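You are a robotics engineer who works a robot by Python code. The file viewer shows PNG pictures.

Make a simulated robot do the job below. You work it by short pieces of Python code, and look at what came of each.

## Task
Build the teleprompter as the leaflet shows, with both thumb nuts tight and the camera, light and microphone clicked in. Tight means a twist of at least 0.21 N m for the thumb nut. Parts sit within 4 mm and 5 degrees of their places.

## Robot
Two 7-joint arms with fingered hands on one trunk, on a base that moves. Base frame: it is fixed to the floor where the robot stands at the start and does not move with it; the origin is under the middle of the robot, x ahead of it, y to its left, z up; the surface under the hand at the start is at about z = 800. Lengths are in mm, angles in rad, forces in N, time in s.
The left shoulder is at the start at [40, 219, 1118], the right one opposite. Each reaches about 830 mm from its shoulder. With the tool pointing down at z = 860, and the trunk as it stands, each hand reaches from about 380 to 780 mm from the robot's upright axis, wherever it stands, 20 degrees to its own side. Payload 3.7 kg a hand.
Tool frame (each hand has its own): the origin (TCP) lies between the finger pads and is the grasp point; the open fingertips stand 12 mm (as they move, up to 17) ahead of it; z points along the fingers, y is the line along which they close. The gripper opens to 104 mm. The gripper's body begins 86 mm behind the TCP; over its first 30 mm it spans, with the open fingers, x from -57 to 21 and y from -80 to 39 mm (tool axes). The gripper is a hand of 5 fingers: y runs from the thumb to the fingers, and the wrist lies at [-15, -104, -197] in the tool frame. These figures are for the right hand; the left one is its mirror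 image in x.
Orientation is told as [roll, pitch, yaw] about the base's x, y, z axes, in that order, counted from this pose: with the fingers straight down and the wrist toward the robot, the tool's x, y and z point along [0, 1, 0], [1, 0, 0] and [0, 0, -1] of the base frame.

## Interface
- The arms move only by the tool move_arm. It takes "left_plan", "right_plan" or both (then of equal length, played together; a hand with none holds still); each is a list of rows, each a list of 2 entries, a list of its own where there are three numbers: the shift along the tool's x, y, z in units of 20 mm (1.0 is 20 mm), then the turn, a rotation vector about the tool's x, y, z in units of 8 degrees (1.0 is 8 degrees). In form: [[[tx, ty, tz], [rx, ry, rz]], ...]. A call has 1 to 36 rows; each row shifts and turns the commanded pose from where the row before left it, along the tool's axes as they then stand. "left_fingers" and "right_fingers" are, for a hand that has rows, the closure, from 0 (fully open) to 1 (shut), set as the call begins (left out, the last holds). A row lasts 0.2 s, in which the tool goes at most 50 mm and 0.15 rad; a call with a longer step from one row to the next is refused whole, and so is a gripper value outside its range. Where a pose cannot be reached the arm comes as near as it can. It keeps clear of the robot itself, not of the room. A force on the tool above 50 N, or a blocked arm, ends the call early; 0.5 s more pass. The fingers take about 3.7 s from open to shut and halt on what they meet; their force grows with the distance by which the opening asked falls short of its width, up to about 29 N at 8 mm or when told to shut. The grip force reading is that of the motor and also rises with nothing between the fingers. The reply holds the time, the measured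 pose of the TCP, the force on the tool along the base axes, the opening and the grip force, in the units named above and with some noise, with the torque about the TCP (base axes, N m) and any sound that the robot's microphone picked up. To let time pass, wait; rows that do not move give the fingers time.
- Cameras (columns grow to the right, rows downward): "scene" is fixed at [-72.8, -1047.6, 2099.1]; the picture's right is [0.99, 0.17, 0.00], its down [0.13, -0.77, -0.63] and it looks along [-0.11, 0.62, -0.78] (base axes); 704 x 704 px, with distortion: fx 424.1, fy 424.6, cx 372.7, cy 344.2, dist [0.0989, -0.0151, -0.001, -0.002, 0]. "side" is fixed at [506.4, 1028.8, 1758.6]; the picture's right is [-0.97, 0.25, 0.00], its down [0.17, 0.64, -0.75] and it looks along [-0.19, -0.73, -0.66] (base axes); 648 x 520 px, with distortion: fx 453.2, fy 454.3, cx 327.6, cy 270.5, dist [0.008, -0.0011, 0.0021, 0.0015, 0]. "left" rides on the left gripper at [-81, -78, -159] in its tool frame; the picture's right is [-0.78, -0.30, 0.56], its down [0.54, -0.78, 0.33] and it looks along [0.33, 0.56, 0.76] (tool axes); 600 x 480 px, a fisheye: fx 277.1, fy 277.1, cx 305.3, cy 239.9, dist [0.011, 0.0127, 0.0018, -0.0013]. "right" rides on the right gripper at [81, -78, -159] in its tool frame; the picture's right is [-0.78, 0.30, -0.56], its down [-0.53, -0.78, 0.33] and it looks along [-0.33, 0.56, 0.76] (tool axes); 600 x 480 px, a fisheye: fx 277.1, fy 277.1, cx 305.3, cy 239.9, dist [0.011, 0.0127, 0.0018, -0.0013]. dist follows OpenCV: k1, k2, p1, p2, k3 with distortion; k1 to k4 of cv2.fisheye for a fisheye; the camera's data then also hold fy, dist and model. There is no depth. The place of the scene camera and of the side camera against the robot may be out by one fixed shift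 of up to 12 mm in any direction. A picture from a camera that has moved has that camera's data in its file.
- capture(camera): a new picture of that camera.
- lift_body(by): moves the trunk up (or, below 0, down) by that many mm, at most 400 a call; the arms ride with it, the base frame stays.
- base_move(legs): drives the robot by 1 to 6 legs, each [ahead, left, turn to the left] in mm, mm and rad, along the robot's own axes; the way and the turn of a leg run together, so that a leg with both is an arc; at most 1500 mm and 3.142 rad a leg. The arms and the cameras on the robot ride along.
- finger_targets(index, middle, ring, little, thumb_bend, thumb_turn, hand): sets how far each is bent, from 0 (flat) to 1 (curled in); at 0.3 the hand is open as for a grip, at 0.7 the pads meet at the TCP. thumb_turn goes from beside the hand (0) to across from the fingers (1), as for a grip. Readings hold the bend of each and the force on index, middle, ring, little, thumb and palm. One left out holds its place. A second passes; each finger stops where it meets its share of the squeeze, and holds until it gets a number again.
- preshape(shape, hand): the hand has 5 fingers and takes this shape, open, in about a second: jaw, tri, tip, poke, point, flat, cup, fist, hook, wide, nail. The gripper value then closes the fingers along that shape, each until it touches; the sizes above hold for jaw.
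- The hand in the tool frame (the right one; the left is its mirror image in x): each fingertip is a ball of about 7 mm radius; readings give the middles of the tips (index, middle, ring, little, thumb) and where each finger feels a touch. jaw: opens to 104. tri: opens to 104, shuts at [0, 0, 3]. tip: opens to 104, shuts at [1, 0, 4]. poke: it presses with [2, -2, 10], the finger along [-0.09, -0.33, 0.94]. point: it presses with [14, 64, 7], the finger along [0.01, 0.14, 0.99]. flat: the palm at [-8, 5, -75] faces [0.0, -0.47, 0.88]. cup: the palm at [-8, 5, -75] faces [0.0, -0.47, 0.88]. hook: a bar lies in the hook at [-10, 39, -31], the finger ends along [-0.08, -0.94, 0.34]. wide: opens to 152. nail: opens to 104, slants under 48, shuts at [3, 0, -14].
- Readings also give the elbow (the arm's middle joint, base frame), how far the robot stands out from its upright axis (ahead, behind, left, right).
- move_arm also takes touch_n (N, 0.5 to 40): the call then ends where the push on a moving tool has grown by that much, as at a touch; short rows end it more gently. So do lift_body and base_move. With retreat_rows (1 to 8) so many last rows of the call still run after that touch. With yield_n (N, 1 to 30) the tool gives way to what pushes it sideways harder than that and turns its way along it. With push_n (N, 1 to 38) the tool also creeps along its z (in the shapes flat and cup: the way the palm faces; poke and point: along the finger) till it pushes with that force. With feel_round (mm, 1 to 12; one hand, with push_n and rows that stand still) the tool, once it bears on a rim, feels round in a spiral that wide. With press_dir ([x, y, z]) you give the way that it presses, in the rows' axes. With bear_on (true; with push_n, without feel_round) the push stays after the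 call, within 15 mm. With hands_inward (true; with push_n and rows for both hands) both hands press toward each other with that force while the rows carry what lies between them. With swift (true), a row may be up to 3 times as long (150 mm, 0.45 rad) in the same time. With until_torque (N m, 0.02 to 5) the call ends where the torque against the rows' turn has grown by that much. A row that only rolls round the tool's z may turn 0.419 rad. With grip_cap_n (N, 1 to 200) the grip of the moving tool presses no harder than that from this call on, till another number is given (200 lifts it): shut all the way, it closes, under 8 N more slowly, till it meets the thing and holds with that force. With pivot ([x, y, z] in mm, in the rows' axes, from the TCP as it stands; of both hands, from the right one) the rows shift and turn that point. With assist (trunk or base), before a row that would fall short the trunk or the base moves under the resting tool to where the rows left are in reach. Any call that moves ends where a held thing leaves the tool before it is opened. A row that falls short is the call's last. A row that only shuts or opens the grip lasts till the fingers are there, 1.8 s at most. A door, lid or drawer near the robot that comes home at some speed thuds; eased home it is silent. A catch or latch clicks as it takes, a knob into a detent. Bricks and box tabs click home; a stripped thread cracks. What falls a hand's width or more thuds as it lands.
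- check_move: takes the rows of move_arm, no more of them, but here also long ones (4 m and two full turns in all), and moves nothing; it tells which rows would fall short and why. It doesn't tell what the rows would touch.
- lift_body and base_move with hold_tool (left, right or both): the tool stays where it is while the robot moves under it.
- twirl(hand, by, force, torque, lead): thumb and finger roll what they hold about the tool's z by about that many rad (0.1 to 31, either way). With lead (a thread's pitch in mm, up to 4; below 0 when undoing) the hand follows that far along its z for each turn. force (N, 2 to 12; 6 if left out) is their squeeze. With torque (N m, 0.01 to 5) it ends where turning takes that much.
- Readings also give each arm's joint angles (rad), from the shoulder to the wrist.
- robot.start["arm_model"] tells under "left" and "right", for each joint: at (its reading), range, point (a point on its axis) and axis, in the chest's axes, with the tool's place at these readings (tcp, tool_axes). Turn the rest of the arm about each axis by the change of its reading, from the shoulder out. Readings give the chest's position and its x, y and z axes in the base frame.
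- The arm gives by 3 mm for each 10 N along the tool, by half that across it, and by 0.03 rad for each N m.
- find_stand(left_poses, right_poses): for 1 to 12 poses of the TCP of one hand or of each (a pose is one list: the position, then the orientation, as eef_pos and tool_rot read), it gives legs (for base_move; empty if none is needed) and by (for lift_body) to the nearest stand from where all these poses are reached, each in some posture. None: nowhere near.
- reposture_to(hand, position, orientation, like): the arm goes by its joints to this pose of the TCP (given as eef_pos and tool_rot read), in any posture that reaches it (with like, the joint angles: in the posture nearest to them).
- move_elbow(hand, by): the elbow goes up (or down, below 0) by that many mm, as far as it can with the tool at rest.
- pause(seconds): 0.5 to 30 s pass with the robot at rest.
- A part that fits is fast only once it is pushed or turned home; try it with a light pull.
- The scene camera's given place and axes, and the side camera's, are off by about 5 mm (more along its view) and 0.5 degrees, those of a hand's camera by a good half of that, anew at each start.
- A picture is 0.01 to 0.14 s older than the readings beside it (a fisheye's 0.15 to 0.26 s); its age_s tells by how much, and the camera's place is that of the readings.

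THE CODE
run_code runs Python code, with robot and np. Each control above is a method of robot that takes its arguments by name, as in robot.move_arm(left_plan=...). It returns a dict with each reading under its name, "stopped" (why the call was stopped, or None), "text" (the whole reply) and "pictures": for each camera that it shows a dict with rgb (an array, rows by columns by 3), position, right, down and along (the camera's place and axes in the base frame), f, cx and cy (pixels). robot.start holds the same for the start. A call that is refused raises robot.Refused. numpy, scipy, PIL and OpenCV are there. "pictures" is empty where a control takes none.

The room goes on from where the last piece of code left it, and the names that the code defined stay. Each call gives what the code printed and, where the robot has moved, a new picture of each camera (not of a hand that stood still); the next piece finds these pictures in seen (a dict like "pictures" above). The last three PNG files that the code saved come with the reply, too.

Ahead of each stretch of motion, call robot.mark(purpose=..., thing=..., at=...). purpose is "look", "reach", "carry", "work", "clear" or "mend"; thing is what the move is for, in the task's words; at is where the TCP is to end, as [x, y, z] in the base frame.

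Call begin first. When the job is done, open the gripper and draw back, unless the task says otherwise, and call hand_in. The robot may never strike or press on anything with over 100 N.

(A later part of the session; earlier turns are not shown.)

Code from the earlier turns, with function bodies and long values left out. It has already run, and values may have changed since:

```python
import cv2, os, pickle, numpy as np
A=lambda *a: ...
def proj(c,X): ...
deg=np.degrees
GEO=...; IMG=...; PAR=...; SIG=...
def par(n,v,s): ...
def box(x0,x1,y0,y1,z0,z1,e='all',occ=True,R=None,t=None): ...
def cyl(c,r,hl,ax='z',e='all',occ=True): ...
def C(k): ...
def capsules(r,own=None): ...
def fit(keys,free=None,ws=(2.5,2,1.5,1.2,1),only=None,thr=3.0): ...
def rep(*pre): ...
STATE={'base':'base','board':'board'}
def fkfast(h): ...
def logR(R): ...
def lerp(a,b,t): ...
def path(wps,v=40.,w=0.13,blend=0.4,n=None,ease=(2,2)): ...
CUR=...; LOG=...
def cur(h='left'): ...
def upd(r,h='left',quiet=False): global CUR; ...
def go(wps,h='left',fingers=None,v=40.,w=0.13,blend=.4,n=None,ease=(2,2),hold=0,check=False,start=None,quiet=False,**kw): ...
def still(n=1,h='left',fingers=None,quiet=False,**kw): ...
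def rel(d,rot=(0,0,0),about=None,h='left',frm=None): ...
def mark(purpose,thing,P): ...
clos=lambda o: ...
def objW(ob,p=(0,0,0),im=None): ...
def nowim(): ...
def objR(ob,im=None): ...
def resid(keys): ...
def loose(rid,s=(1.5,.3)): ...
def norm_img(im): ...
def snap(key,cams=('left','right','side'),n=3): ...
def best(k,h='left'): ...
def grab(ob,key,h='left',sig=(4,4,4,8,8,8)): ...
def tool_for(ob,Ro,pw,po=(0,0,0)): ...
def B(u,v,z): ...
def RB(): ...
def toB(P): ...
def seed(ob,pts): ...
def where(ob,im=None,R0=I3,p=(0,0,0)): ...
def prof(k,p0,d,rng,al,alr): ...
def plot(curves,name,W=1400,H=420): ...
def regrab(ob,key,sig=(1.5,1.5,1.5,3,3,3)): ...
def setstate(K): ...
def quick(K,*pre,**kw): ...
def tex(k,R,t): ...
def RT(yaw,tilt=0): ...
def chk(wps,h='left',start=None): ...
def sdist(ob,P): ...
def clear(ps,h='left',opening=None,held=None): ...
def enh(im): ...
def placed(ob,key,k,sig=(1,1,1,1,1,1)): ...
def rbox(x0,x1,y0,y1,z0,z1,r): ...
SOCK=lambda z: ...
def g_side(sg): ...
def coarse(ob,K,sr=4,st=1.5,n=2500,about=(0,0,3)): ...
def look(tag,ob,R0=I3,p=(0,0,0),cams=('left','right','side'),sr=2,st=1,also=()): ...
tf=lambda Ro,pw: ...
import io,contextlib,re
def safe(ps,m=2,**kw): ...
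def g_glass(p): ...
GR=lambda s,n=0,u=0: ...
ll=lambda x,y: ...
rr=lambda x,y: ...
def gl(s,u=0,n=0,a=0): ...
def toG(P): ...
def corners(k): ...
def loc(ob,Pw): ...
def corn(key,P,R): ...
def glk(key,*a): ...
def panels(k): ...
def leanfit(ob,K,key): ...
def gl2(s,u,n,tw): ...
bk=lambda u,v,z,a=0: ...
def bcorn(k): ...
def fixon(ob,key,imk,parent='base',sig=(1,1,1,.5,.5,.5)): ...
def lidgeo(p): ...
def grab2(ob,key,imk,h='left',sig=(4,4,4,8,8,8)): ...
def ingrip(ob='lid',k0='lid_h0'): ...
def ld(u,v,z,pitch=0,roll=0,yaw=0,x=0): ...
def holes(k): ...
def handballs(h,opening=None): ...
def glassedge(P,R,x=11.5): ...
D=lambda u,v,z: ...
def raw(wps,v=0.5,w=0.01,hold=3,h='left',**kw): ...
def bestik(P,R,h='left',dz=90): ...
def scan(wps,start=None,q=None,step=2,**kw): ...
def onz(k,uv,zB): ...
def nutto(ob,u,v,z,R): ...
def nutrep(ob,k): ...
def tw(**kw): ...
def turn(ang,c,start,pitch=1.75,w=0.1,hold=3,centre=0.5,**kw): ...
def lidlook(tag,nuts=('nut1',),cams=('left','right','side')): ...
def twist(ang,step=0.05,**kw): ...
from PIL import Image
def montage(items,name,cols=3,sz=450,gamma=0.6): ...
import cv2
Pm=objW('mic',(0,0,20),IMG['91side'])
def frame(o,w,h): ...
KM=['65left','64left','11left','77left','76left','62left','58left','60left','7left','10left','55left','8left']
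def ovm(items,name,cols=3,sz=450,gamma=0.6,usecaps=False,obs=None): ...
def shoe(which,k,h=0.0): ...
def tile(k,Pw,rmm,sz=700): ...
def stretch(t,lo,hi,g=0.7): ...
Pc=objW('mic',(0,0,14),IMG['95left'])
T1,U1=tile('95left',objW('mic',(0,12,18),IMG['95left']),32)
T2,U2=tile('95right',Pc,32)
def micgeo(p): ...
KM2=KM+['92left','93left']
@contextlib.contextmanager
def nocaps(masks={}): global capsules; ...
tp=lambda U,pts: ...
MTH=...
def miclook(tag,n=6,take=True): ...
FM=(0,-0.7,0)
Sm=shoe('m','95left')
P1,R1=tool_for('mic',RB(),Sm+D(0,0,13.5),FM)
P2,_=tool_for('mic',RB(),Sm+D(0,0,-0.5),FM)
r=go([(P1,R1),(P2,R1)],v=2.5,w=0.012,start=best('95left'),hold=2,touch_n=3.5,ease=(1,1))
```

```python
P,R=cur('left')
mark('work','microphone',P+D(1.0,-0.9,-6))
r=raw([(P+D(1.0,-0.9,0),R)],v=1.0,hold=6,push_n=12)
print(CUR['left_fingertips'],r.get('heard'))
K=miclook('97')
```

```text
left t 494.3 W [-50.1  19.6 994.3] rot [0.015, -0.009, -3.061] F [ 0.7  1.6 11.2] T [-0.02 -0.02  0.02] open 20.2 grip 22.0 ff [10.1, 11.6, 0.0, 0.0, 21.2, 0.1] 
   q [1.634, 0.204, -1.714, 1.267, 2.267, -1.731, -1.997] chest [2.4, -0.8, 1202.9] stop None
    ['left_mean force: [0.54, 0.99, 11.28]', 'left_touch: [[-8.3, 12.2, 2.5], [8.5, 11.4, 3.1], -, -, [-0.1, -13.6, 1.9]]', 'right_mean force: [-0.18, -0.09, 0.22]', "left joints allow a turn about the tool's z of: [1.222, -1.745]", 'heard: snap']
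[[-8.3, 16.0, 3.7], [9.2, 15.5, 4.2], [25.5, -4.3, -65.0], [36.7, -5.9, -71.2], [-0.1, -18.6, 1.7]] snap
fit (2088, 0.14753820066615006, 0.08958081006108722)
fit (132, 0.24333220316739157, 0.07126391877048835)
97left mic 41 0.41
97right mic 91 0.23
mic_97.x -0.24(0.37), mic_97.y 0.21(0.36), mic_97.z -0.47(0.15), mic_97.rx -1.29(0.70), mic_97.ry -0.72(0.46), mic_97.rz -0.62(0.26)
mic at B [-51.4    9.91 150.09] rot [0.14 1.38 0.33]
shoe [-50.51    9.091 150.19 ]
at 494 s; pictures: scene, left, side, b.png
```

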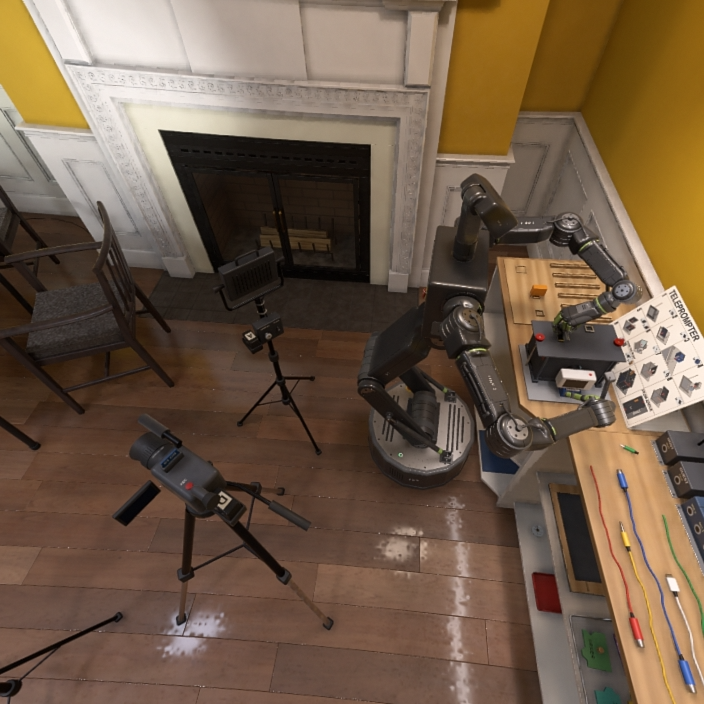

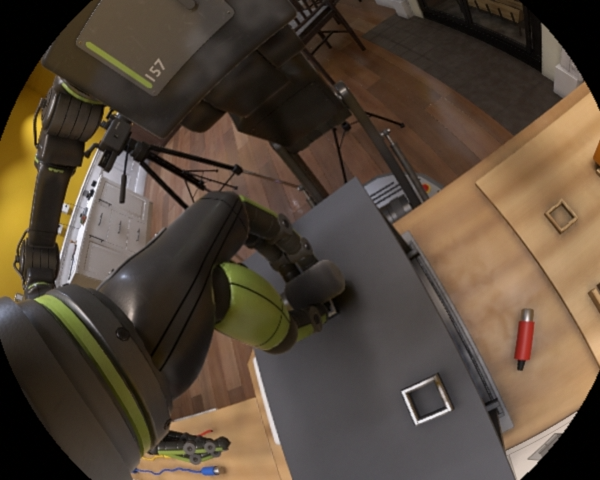

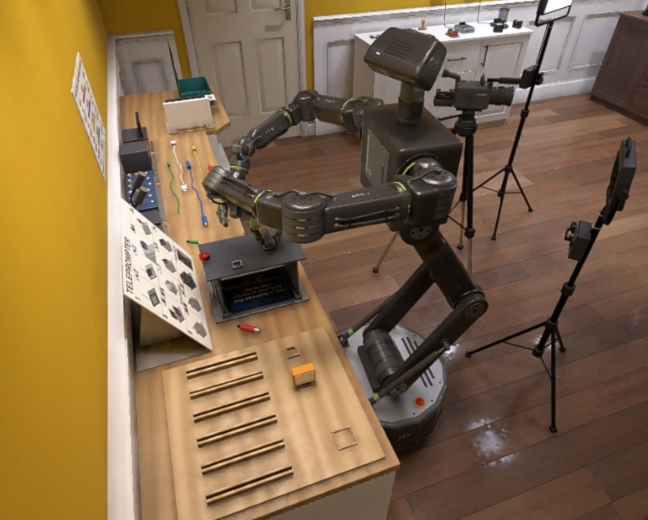

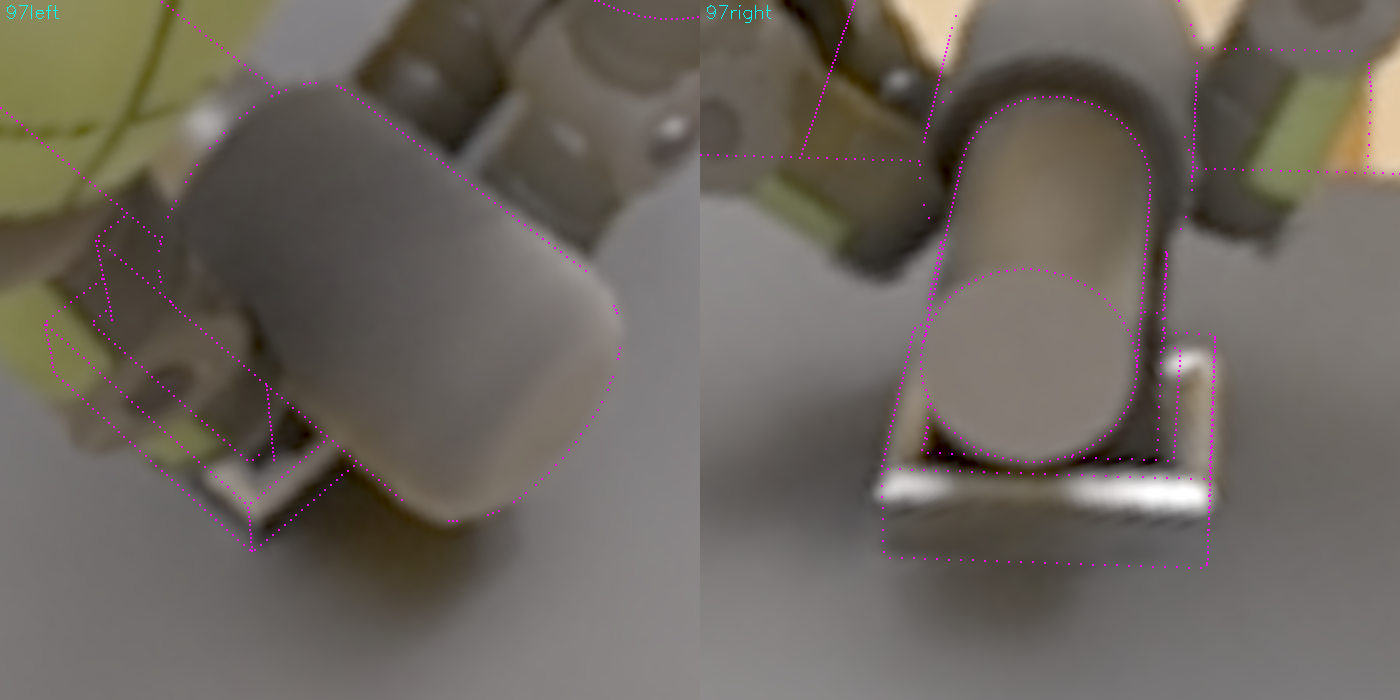

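```python
idx=[i for i,l in enumerate(LOG) if 'heard' in l['text']]
for i in idx: print(i,[x for x in LOG[i]['text'].split('\n') if 'heard' in x])
i=idx[0]
for l in LOG[i-2:i+4]: print(l['t'],l['left_eef_pos'],l['left_contact_force'],l['left_mean force'],l['left_opening'],l['stopped'])
```

```text
24 ['heard: snap']
133 ['heard: snap']
74.0 [445.2, -98.2, 926.2] [1.5, -0.1, -3.5] [0.31, 0.0, -3.25] 28.2 None
76.5 [447.6, -98.9, 909.1] [-0.9, 0.2, -2.9] [0.31, 0.0, -3.25] 28.4 stopped in row 10 (left hand): the force on the tool changed by as much as was asked; the commanded pose now lies on the row's line, as far along as the tool got
77.9 [447.7, -100.5, 907.2] [-4.4, 2.7, 11.3] [-3.82, 2.41, 8.83] 28.4 None
79.2 [448.2, -100.3, 907.4] [-3.5, 1.1, 5.3] [-3.41, 0.6, 5.09] 28.4 None
80.7 [448.4, -98.6, 907.9] [-0.3, 1.7, -6.0] [0.47, 0.48, -5.11] 27.7 None
81.3 [447.2, -99.7, 908.2] [-0.4, 1.8, 0.2] [0.47, 0.48, -5.11] 27.7 None
at 494 s; pictures: none, as the robot has not moved
```

```python
P,R=cur('left')
mark('work','microphone',P+D(0,0,1))
r=robot.move_arm(left_plan=[[[0,0,-z/20],[0,0,0]] for z in (1.2,1.2,1.0,0.6,0.5,0.4)]+[[[0,0,0],[0,0,0]]]*3,touch_n=14.5); upd(r)
print(CUR['left_fingertips'])
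K=miclook('98')
```

```text
left t 496.3 W [-50.2  20.3 995.3] rot [0.013, -0.009, -3.063] F [0.8 0.9 3.1] T [-0.01  0.02  0.01] open 20.2 grip 21.5 ff [10.4, 11.5, 0.0, 0.1, 21.3, 0.0] 
   q [1.632, 0.204, -1.71, 1.271, 2.265, -1.735, -1.991] chest [4.3, -1.1, 1204.1] stop None
    ['left_mean force: [-0.5, 1.39, 3.39]', 'left_touch: [[-7.2, 12.4, 2.9], [8.6, 11.6, 2.8], -, -, [0.0, -13.2, 1.7]]', 'right_mean force: [-0.02, 0.2, 0.15]', "left joints allow a turn about the tool's z of: [1.222, -1.745]"]
[[-7.6, 17.1, 4.0], [9.0, 17.9, 3.2], [25.5, -4.3, -65.0], [36.7, -5.9, -71.2], [-0.1, -18.6, 1.7]]
fit (2126, 0.14711745582387745, 0.03716106549039286)
fit (127, 0.27770114498480514, 0.04360579080062173)
98left mic 43 0.44
98right mic 84 0.25
mic_98.x -0.39(0.38), mic_98.y 0.27(0.44), mic_98.z 0.21(0.15), mic_98.rx -0.46(0.83), mic_98.ry -0.27(0.48), mic_98.rz 0.10(0.28)
mic at B [-51.56  10.1  150.33] rot [0.56 1.85 0.22]
shoe [-50.51    9.091 150.19 ]
at 496 s; pictures: scene, side, b.png
```

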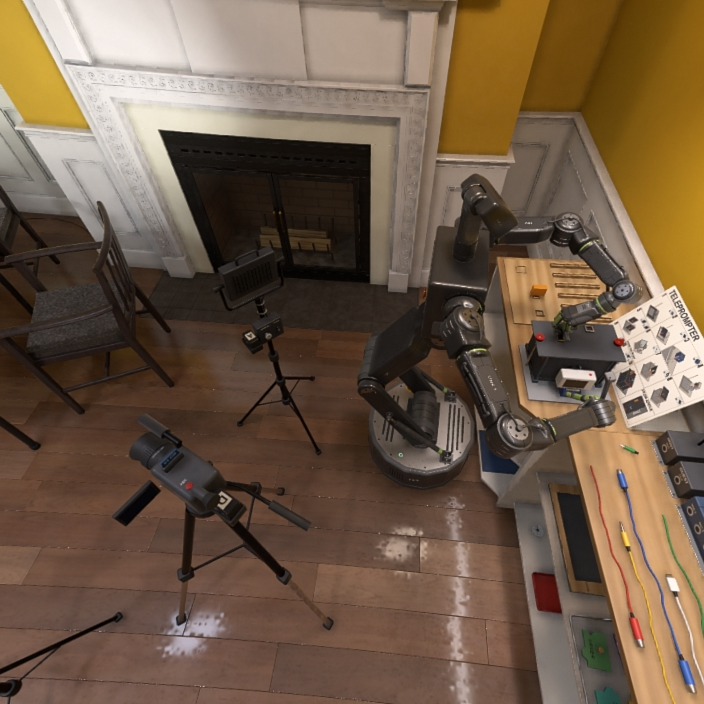

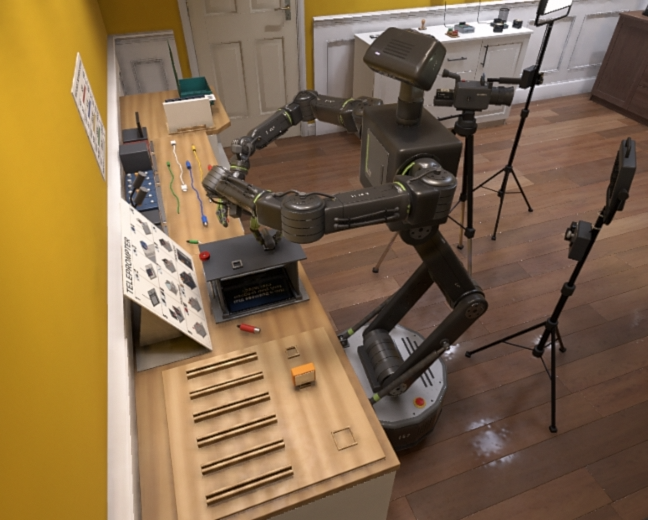

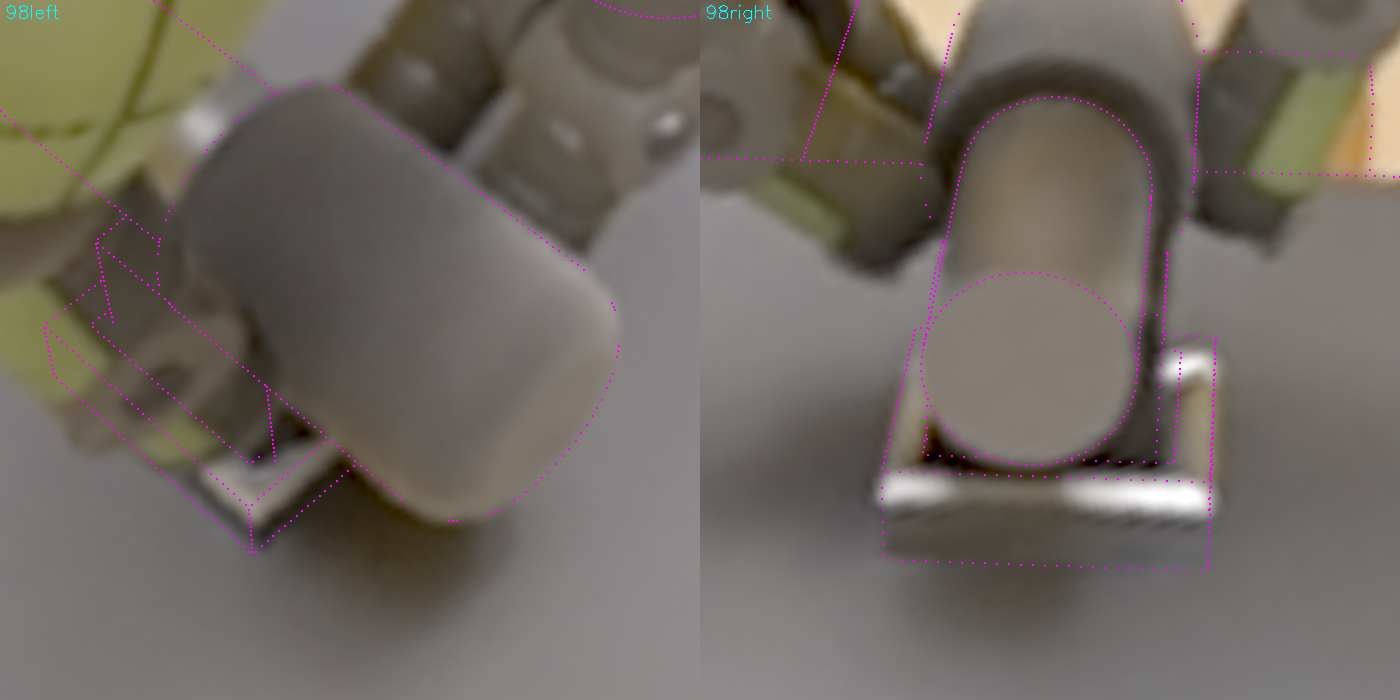

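```python
r=robot.move_arm(left_plan=[[[0,0,-z/20],[0,0,0]] for z in (0.9,0.8,0.6,0.5)]+[[[0,0,0],[0,0,0]]]*3,touch_n=6); upd(r)
K=miclook('99')
```

```text
left t 497.9 W [-49.9  20.3 995.8] rot [0.013, -0.011, -3.063] F [-2.2  1.  -2.6] T [-0.03 -0.01  0.04] open 19.9 grip 21.6 ff [10.8, 11.9, 0.0, 0.0, 19.7, 0.0] 
   q [1.632, 0.204, -1.709, 1.267, 2.265, -1.738, -1.993] chest [4.3, -1.2, 1204.1] stop None
    ['left_mean force: [-2.59, 0.52, -2.53]', 'left_touch: [[-8.2, 13.1, 3.8], [9.9, 12.9, 2.8], -, -, [0.2, -13.1, 1.9]]', 'right_mean force: [0.3, 0.15, 0.43]', "left joints allow a turn about the tool's z of: [1.222, -1.745]"]
fit (2104, 0.14373737983354534, 0.047632646354797234)
fit (128, 0.27956870503929654, 0.22352973519403282)
99left mic 43 0.40
99right mic 85 0.25
mic_99.x 0.27(0.37), mic_99.y 0.10(0.34), mic_99.z 0.66(0.15), mic_99.rx 0.30(0.66), mic_99.ry 0.28(0.47), mic_99.rz -0.03(0.27)
mic at B [-51.45   9.84 150.25] rot [0.27 1.65 0.24]
shoe [-50.51    9.091 150.19 ]
at 498 s; pictures: scene, side, b.png
```

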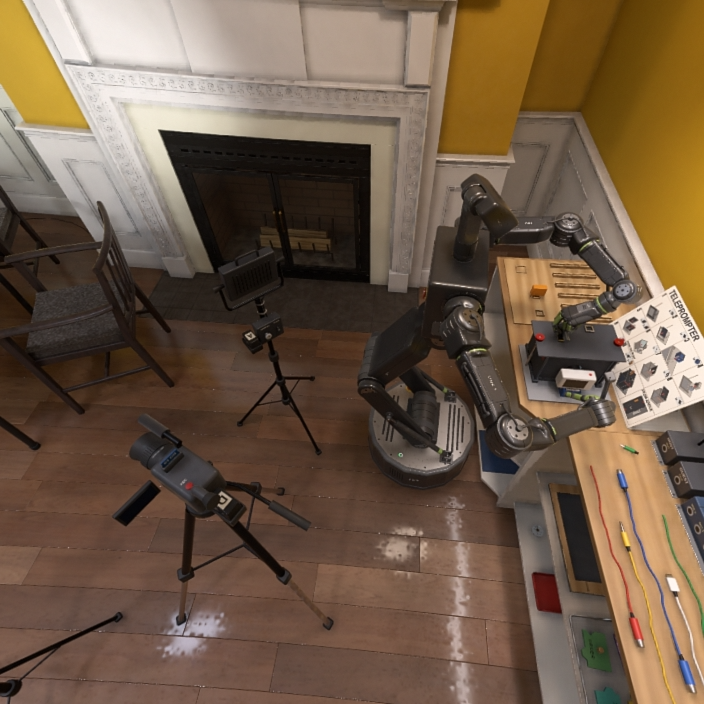

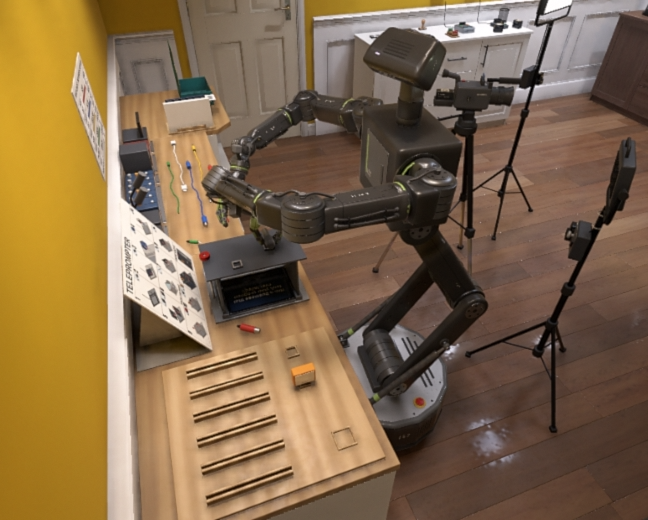

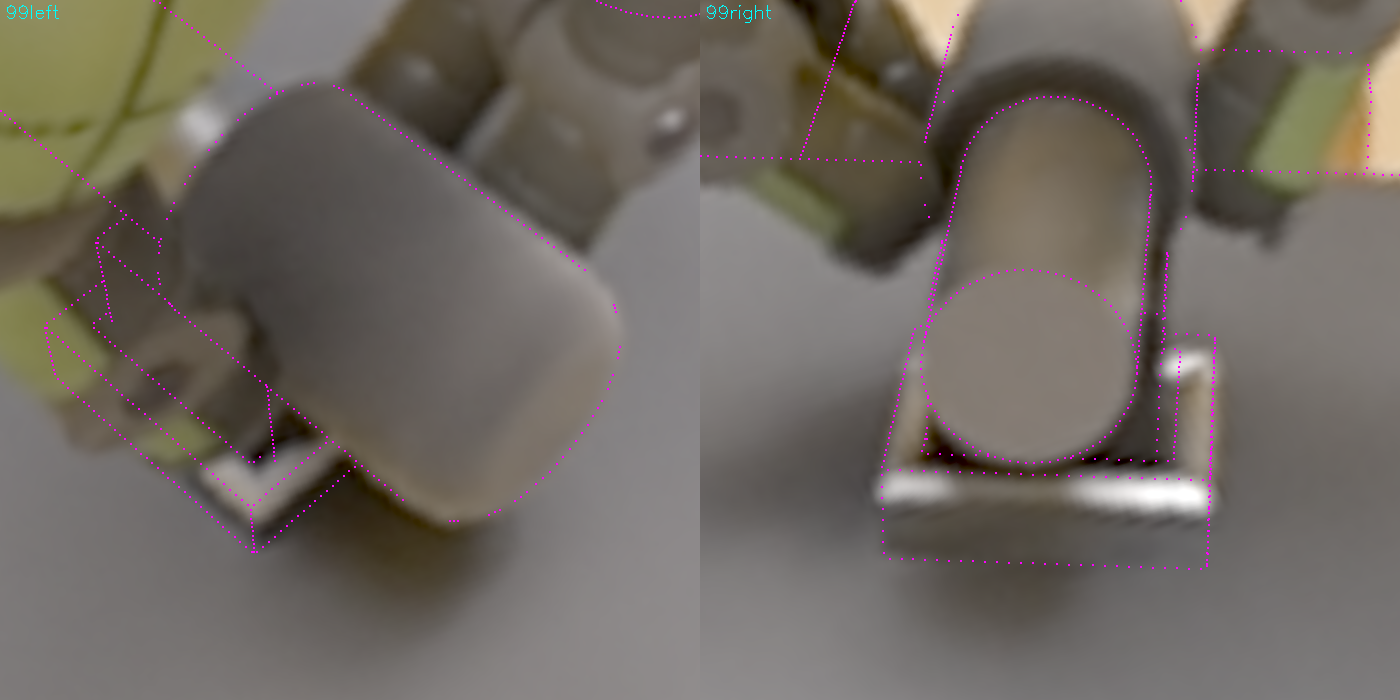

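```python
fixon('mic','mic1','99left')
P0,R0_=best('99left')
Rl_=RT(-90+0.2)
Plg=objW('li',(0,0,44),IMG['99left']); print(toB(Plg))
wps=[(P0+D(0,0,42),R0_),(B(-42,170,218),RT(-140)),(Plg+D(0,-5,95),RT(-92)),(Plg+D(0,0,38),Rl_)]
print(chk(wps)); scan(wps)
ps=go(wps,check=True,v=36,blend=[0.3,0.45,0.45])
clear(ps,opening=46); print([toB(p[0]).round() for p in ps])
```

```text
[-32.822 374.204  40.109]
every row is in reach
True
[-51.  21. 197.] [ 1.75  0.17 -1.88  1.25  2.42 -1.67 -2.07] 0.34
[-49.  49. 225.] [ 1.79  0.3  -1.83  1.34  2.43 -1.66 -1.95] 0.34
[-46. 100. 222.] [ 1.75  0.52 -1.78  1.48  2.38 -1.59 -1.77] 0.42
[-43. 151. 216.] [ 1.72  0.73 -1.73  1.59  2.33 -1.53 -1.63] 0.48
[-40. 206. 202.] [ 1.67  0.93 -1.7   1.66  2.27 -1.47 -1.53] 0.54
[-38. 264. 179.] [ 1.58  1.12 -1.64  1.69  2.21 -1.41 -1.46] 0.6
[-35. 321. 155.] [ 1.51  1.28 -1.64  1.67  2.19 -1.32 -1.44] 0.67
[-33. 371. 115.] [ 1.26  1.37 -1.47  1.61  2.16 -1.22 -1.44] 0.7
[-33. 374.  78.] [ 1.17  1.35 -1.48  1.57  2.16 -1.14 -1.5 ] 0.7
[-33. 374.  78.] [ 1.17  1.35 -1.48  1.57  2.16 -1.14 -1.5 ] 0.7
17 rows; every row is in reach
hand clearance: base 45.4@0, red 46.0@0, glass 59.4@0, lid 28.4@0, nut1 35.1@0, li 20.7@16, mic 10.9@0 of 17
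[array([-51.,  21., 196.]), array([-51.,  22., 219.]), array([-49.,  46., 225.]), array([-48.,  72., 224.]), array([-46.,  98., 222.]), array([-45., 124., 220.]), array([-43., 151., 216.]), array([-42., 178., 209.]), array([-40., 207., 201.]), array([-39., 236., 191.]), array([-38., 265., 178.]), array([-36., 295., 166.]), array([-35., 324., 154.]), array([-34., 354., 141.]), array([-33., 371., 112.]), array([-33., 373.,  90.]), array([-33., 374.,  78.])]
at 498 s; pictures: scene, side
```

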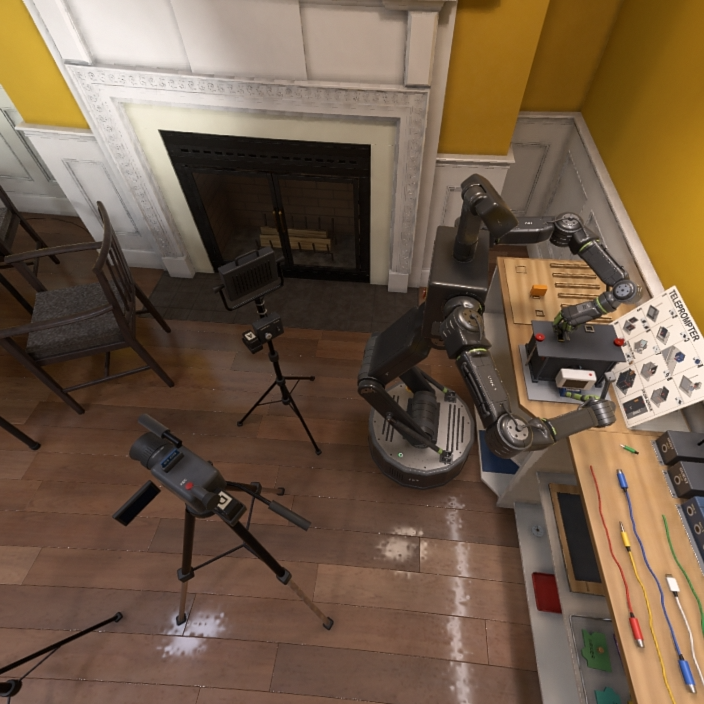

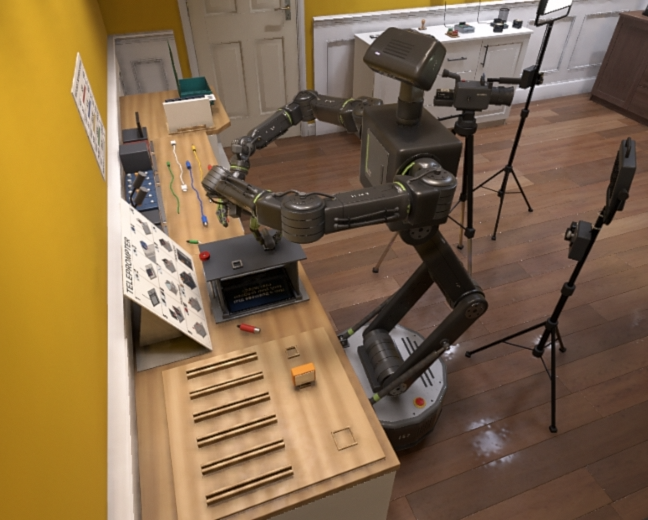

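```python
mark('clear','microphone',P0+D(0,0,42))
still(1,fingers=clos(48))
assert CUR['left_opening']>40
mark('reach','light',Plg)
P0,R0_=cur('left')
wps=[(P0+D(0,0,42),R0_),(B(-42,170,218),RT(-140)),(Plg+D(0,-3,95),RT(-91)),(Plg,Rl_)]
assert chk(wps)
r=go(wps,v=36,hold=2,blend=[0.3,0.45,0.45],ease=(2,4))
K=snap('100',n=5); regrab('mic','mic_100',sig=(1,1,1,2,2,2)); setstate(K); quick(K,'mic_100'); where('mic',K[0],p=FM)
P,R=best('100left'); print(toB(P),toB(Plg),deg(logR(RB().T@R@Rl_.T@RB())))
print(CUR['left_fingertips'])
ovm([('100left',Plg,55),('100right',objW('mic',(0,0,20),IMG[K[0]]),45),('100side',objW('mic',(0,0,20),IMG[K[0]]),55)],'a.png',cols=3,sz=500)
```

```text
left t 499.4 W [-49.7  19.9 996.5] rot [0.013, -0.011, -3.063] F [ 0.2 -0.7  0.4] T [ 0.01 -0.    0.  ] open 48.5 grip 0.0 ff [0.1, 0.0, 0.0, 0.0, 0.1, 0.0] 
   q [1.634, 0.206, -1.707, 1.271, 2.265, -1.738, -1.991] chest [4.8, -1.4, 1204.1] stop None
    ['left_mean force: [-0.65, 0.36, -0.73]', 'right_mean force: [-0.15, -0.11, 0.16]', "left joints allow a turn about the tool's z of: [1.222, -1.745]"]
every row is in reach
left t 504.5 W [-30.3 371.3 851.2] rot [0.001, -0.005, -1.47] F [-0.1 -0.4  0.1] T [-0.02  0.01  0.  ] open 48.5 grip 0.1 ff [0.1, 0.0, 0.1, 0.0, 0.1, 0.1] 
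   q [1.435, 1.306, -1.913, 1.525, 2.299, -0.998, -1.625] chest [2.0, 1.0, 1203.0] stop None
    ['left_mean force: [-0.14, -0.12, 0.14]', 'right_mean force: [-0.19, -0.15, 0.23]', "left joints allow a turn about the tool's z of: [2.094, -0.698]"]
fit (2641, 0.19392968651861126, 0.29189984619286474)
100left base 358 0.33, board 190 0.27, green 65 0.16, red 23 0.33, glass 107 0.26, lid 203 0.31, nut2 30 0.51, li 69 0.13, mic 27 0.42, mh 58 0.17, lh 14 0.46
100right base 162 0.12, board 69 0.18, back 19 0.41, green 190 0.08, red 95 0.17, lid 423 0.16, ris 129 0.19, nut1 83 0.19, nut2 70 0.29, li 6 0.07, mic 91 0.15, kam 144 0.14
100side base 109 0.33, board 198 0.14, green 8 0.15, red 12 0.10, glass 14 0.80, lid 134 0.11, nut1 30 0.19, nut2 32 0.28, li 4 0.18, mic 16 0.28, lh 1 0.19
mic_100.x -0.04(0.29), mic_100.y -0.91(0.63), mic_100.z 0.51(0.19), mic_100.rx 0.24(0.31), mic_100.ry 0.43(0.53), mic_100.rz -0.46(0.22)
n100l.x -0.99(0.08), n100l.y 1.68(0.11), n100l.z 0.20(0.17), n100l.rx 0.03(0.03), n100l.ry 0.07(0.03), n100l.rz 0.00(0.02)
n100r.x 0.95(0.07), n100r.y -0.13(0.07), n100r.z -0.01(0.11), n100r.rx 0.07(0.02), n100r.ry -0.01(0.02), n100r.rz -0.01(0.02)
mic at B [-51.5    8.93 150.76] rot [ 0.51  2.08 -0.22]
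[-32.875 374.613  39.824] [-32.822 374.204  40.109] [-0.179 -0.003  0.288]
[[-9.2, 31.0, 3.3], [9.2, 31.0, 4.4], [25.3, -6.5, -55.8], [35.8, -8.6, -62.3], [0.1, -31.9, 2.9]]
at 505 s; pictures: scene, left, side, a.png
```

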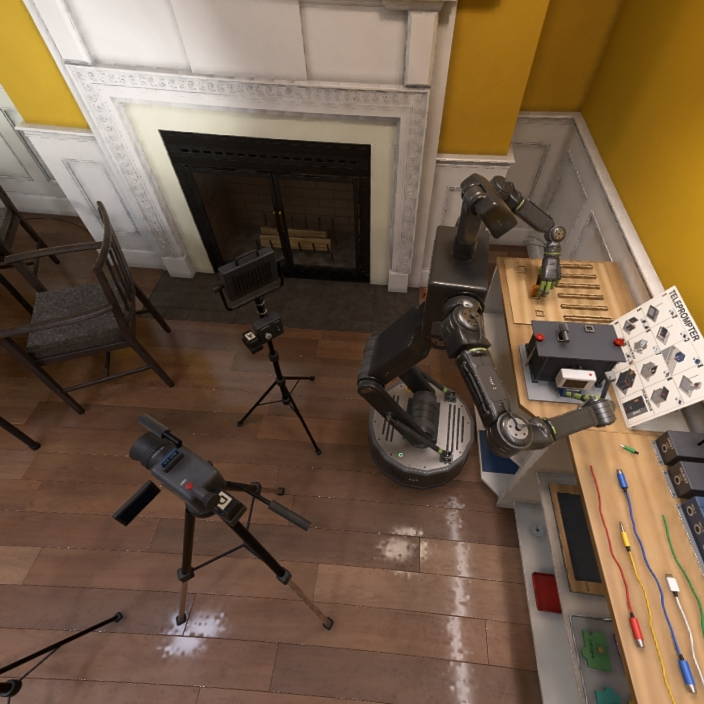

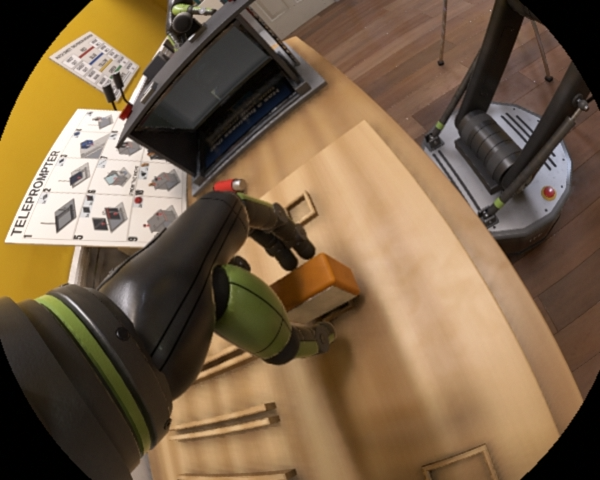

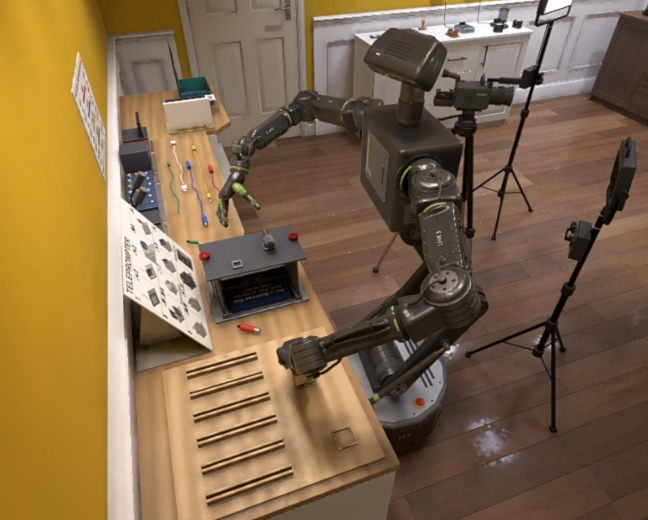

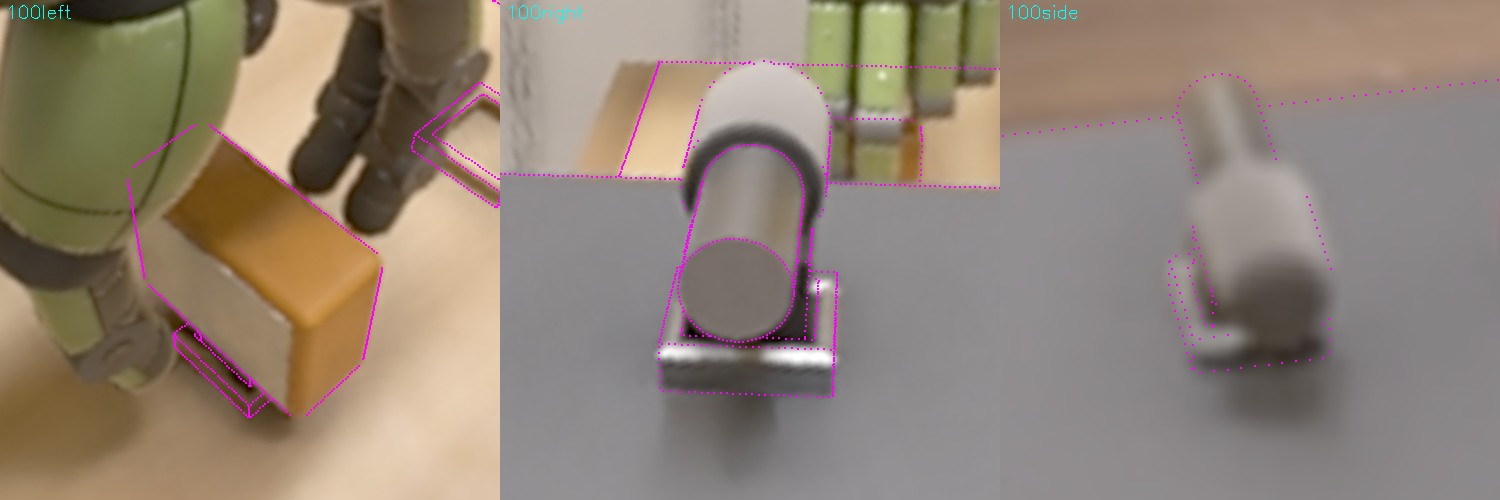

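```python
r=still(3,fingers=1.0,grip_cap_n=22)
print(CUR['left_fingertips'],r.get('left_touch'))
K=snap('101',('left','side')); setstate(K)
fit(K,free=lambda k:k.startswith(('n101l.',)),only=[o for o in STATE if o!='li'],ws=(2.5,1.5,1))
grab2('li','li_h0','101left',sig=(1,1,.5,1.5,1.5,1.5)); setstate(K); quick(K,'li_h0'); where('li','101left')
ovm([(K[0],objW('li',(0,0,30),IMG[K[0]]),48)],'a.png',cols=1,sz=700)
Sl=shoe('l','100right'); print(toB(Sl))
Ph,Rh=tool_for('li',RB(),Sl+D(0,0,9.6+7)); print(toB(Ph))
P0,R0_=best('101left')
wps=[(P0+D(0,0,42),R0_),(B(8,235,215),Rh),(Ph+D(-5,25,16),Rh),(Ph,Rh)]
assert chk(wps)
ps=go(wps,check=True,v=34,start=(P0,R0_),ease=(4,3),blend=[0.4,0.45,0.5])
clear(ps[3:],held='li')
print([toB(p[0]).round() for p in ps])
```

```text
left t 506.9 W [-30.2 371.2 850.9] rot [0.001, -0.005, -1.47] F [-0.2 -0.3  0.2] T [-0.01  0.04  0.  ] open 17.2 grip 21.6 ff [9.2, 10.0, 0.1, 0.1, 19.1, 0.0] 
   q [1.433, 1.306, -1.913, 1.525, 2.3, -0.998, -1.625] chest [2.1, 1.1, 1203.0] stop None
    ['left_mean force: [-0.05, -0.05, -0.03]', 'left_touch: [[-7.4, 9.9, 4.4], [8.9, 9.0, 3.7], -, -, [-0.2, -15.4, 1.7]]', 'right_mean force: [-0.06, -0.02, 0.15]', "left joints allow a turn about the tool's z of: [2.094, -0.698]"]
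[[-8.1, 13.9, 4.0], [9.2, 14.4, 3.4], [25.8, -7.8, -63.0], [36.1, -7.3, -68.7], [0.3, -19.7, 1.5]] [[-7.4, 9.9, 4.4], [8.9, 9.0, 3.7], None, None, [-0.2, -15.4, 1.7]]
fit (1115, 0.2842377911924194, 0.010695082950465984)
fit (1176, 0.2634746878050922, 0.026179344514320135)
101left base 371 0.31, board 201 0.31, green 66 0.10, red 24 0.31, glass 101 0.21, lid 210 0.31, nut2 27 0.46, li 60 0.09, mic 26 0.40, mh 75 0.15, lh 8 0.56
101side base 106 0.32, board 198 0.14, green 8 0.17, red 12 0.10, glass 14 0.80, lid 134 0.11, nut1 29 0.21, nut2 31 0.26, li 7 0.22, mic 16 0.30, lh 1 0.94
li_h0.x -0.01(0.25), li_h0.y -1.65(0.24), li_h0.z -0.20(0.45), li_h0.rx -0.21(0.35), li_h0.ry -0.42(0.41), li_h0.rz 0.19(0.52)
n101l.x -0.76(0.10), n101l.y 0.66(0.16), n101l.z 0.98(0.20), n101l.rx 0.07(0.03), n101l.ry 0.07(0.03), n101l.rz -0.01(0.02)
n101r.x 0.00(0.70), n101r.y 0.00(0.70), n101r.z 0.00(0.70), n101r.rx 0.00(0.05), n101r.ry 0.00(0.05), n101r.rz 0.00(0.05)
li at B [-32.86 375.87  -3.68] rot [-0.2   0.41  0.06]
[ 49.683  59.034 150.095]
[ 49.554  56.536 210.728]
every row is in reach
16 rows; every row is in reach
hand clearance: glass 59.7@12, lid 39.8@12 of 13
li clearance: green 47.8@12, glass 24.8@12, lid 7.1@12, nut2 59.5@12, mic 59.9@12, lh 53.4@0 of 13
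[array([-33., 374.,  47.]), array([-33., 374.,  60.]), array([-32., 371.,  80.]), array([-27., 355., 100.]), array([-20., 331., 123.]), array([-13., 307., 146.]), array([ -6., 284., 168.]), array([  1., 258., 189.]), array([  9., 230., 204.]), array([ 16., 199., 215.]), array([ 24., 167., 220.]), array([ 32., 134., 223.]), array([ 40., 102., 225.]), array([ 45.,  78., 223.]), array([ 48.,  63., 215.]), array([ 50.,  57., 211.])]
at 507 s; pictures: scene, left, side, a.png
```

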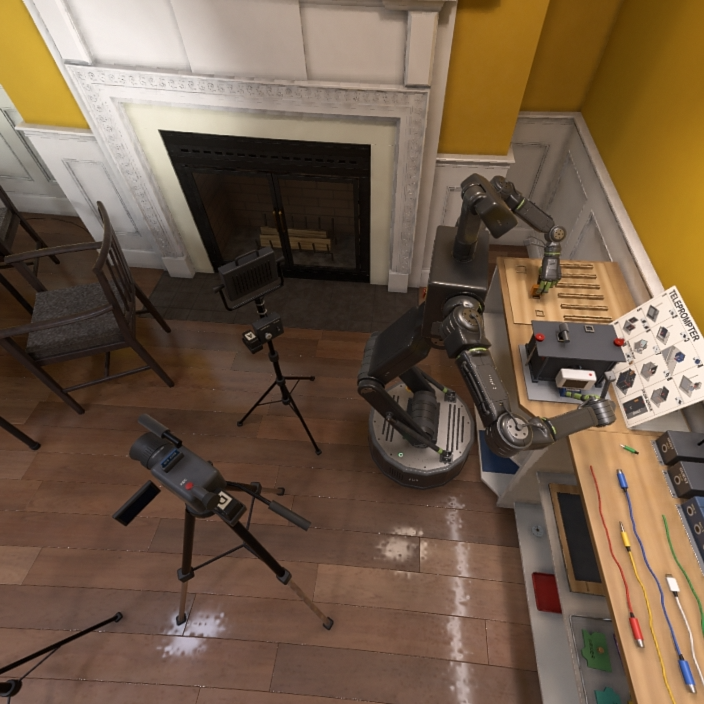

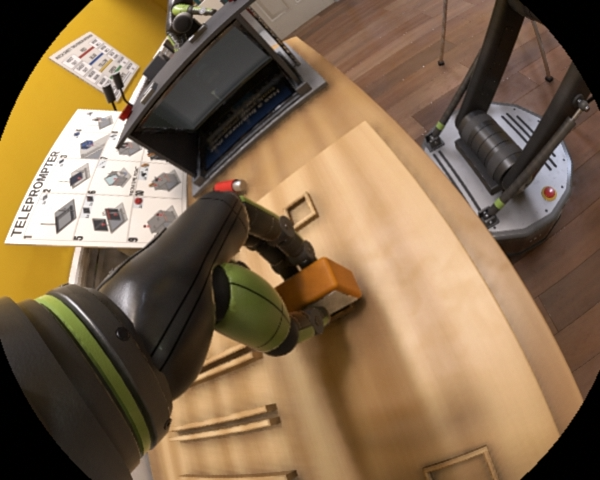

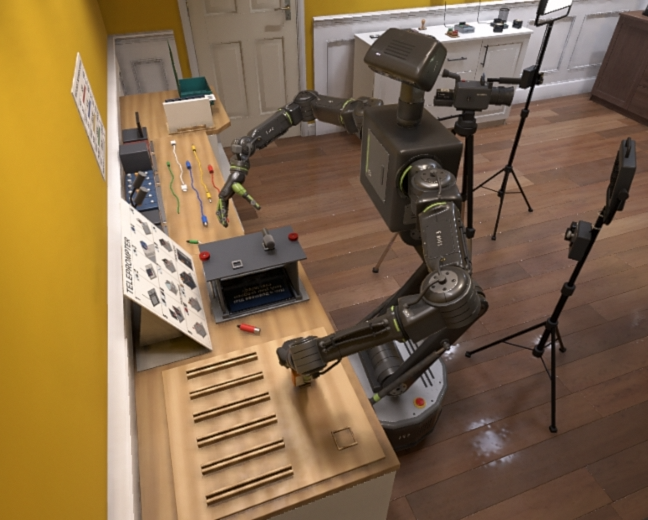

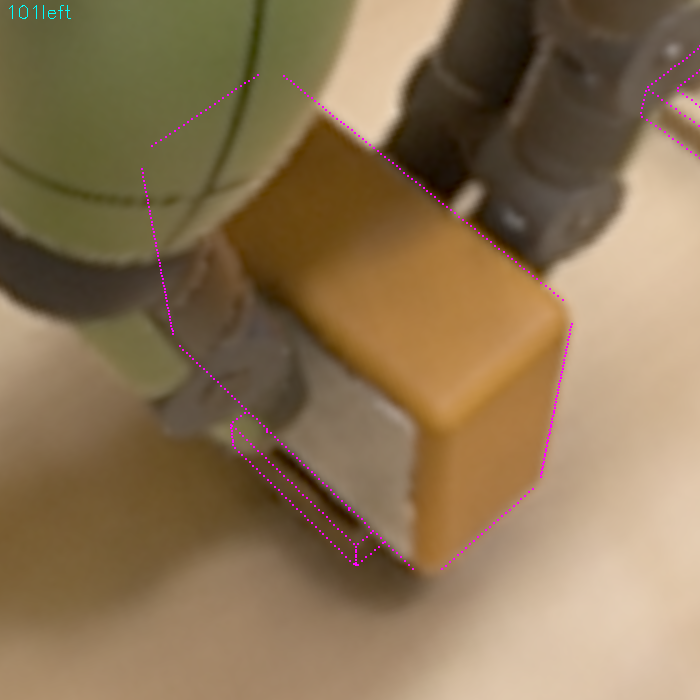

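```python
mark('carry','light',Ph-D(0,0,16.6))
r=go(wps,v=34,start=(P0,R0_),ease=(4,3),blend=[0.4,0.45,0.5],hold=3)
print(CUR['left_fingertips'],r.get('left_touch'))
def lilook(tag,n=6,take=True):
    K=[tag+c for c in ('left','right','side')]
    if take:
        K=snap(tag,n=n); regrab('li','li_'+tag,sig=(1.5,1.5,1,3,3,3))
    setstate(K)
    fit(K,free=lambda k:k.startswith(('n'+tag+'l.','n'+tag+'r.')),only=[o for o in STATE if o!='li'],ws=(2.5,1.5,1))
    fit(K,free=lambda k:k.startswith('li_'+tag+'.'),only=['li'],ws=(3,2.5,2,1.5,1,1)); resid(K)
    rep('li_'+tag+'.'); where('li',K[0]); print('shoe',toB(shoe('l',K[0])))
    ovm([(K[0],objW('li',(0,0,20),IMG[K[0]]),42),(K[1],objW('li',(0,0,20),IMG[K[0]]),45)],'b.png',cols=2,sz=700,gamma=0.55)
    return K
K=lilook('102')
```

```text
left t 511.4 W [  49.6   53.9 1021.4] rot [0.007, 0.0, -1.467] F [-0.4 -0.1 -0.3] T [-0.   -0.01  0.01] open 17.1 grip 21.7 ff [9.4, 9.5, 0.0, 0.1, 19.1, 0.0] 
   q [1.754, 0.618, -1.792, 1.531, 2.136, -0.937, -0.74] chest [2.9, -0.8, 1203.0] stop None
    ['left_mean force: [0.3, 0.13, -0.62]', 'left_touch: [[-8.4, 9.0, 4.2], [8.5, 9.9, 4.7], -, -, [0.1, -14.9, 2.1]]', 'right_mean force: [0.12, -0.33, 0.13]', "left joints allow a turn about the tool's z of: [2.094, -3.84]"]
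[[-8.1, 13.9, 4.0], [9.2, 14.4, 3.4], [25.0, -3.8, -65.9], [37.4, -5.9, -69.5], [0.3, -19.7, 1.5]] [[-8.4, 9.0, 4.2], [8.5, 9.9, 4.7], None, None, [0.1, -14.9, 2.1]]
fit (2488, 0.1610278572059745, 0.11808694263623262)
fit (139, 0.1577794425320241, 0.045016307770337806)
102left li 54 0.10
102right li 67 0.24
102side li 18 0.26
li_102.x 0.37(0.13), li_102.y -0.55(0.22), li_102.z -1.36(0.12), li_102.rx -0.07(0.31), li_102.ry 0.75(0.24), li_102.rz -1.06(0.42)
li at B [ 48.92  56.69 167.05] rot [-0.12 -0.69  1.12]
shoe [ 49.683  59.034 150.095]
at 511 s; pictures: scene, left, side, b.png
```

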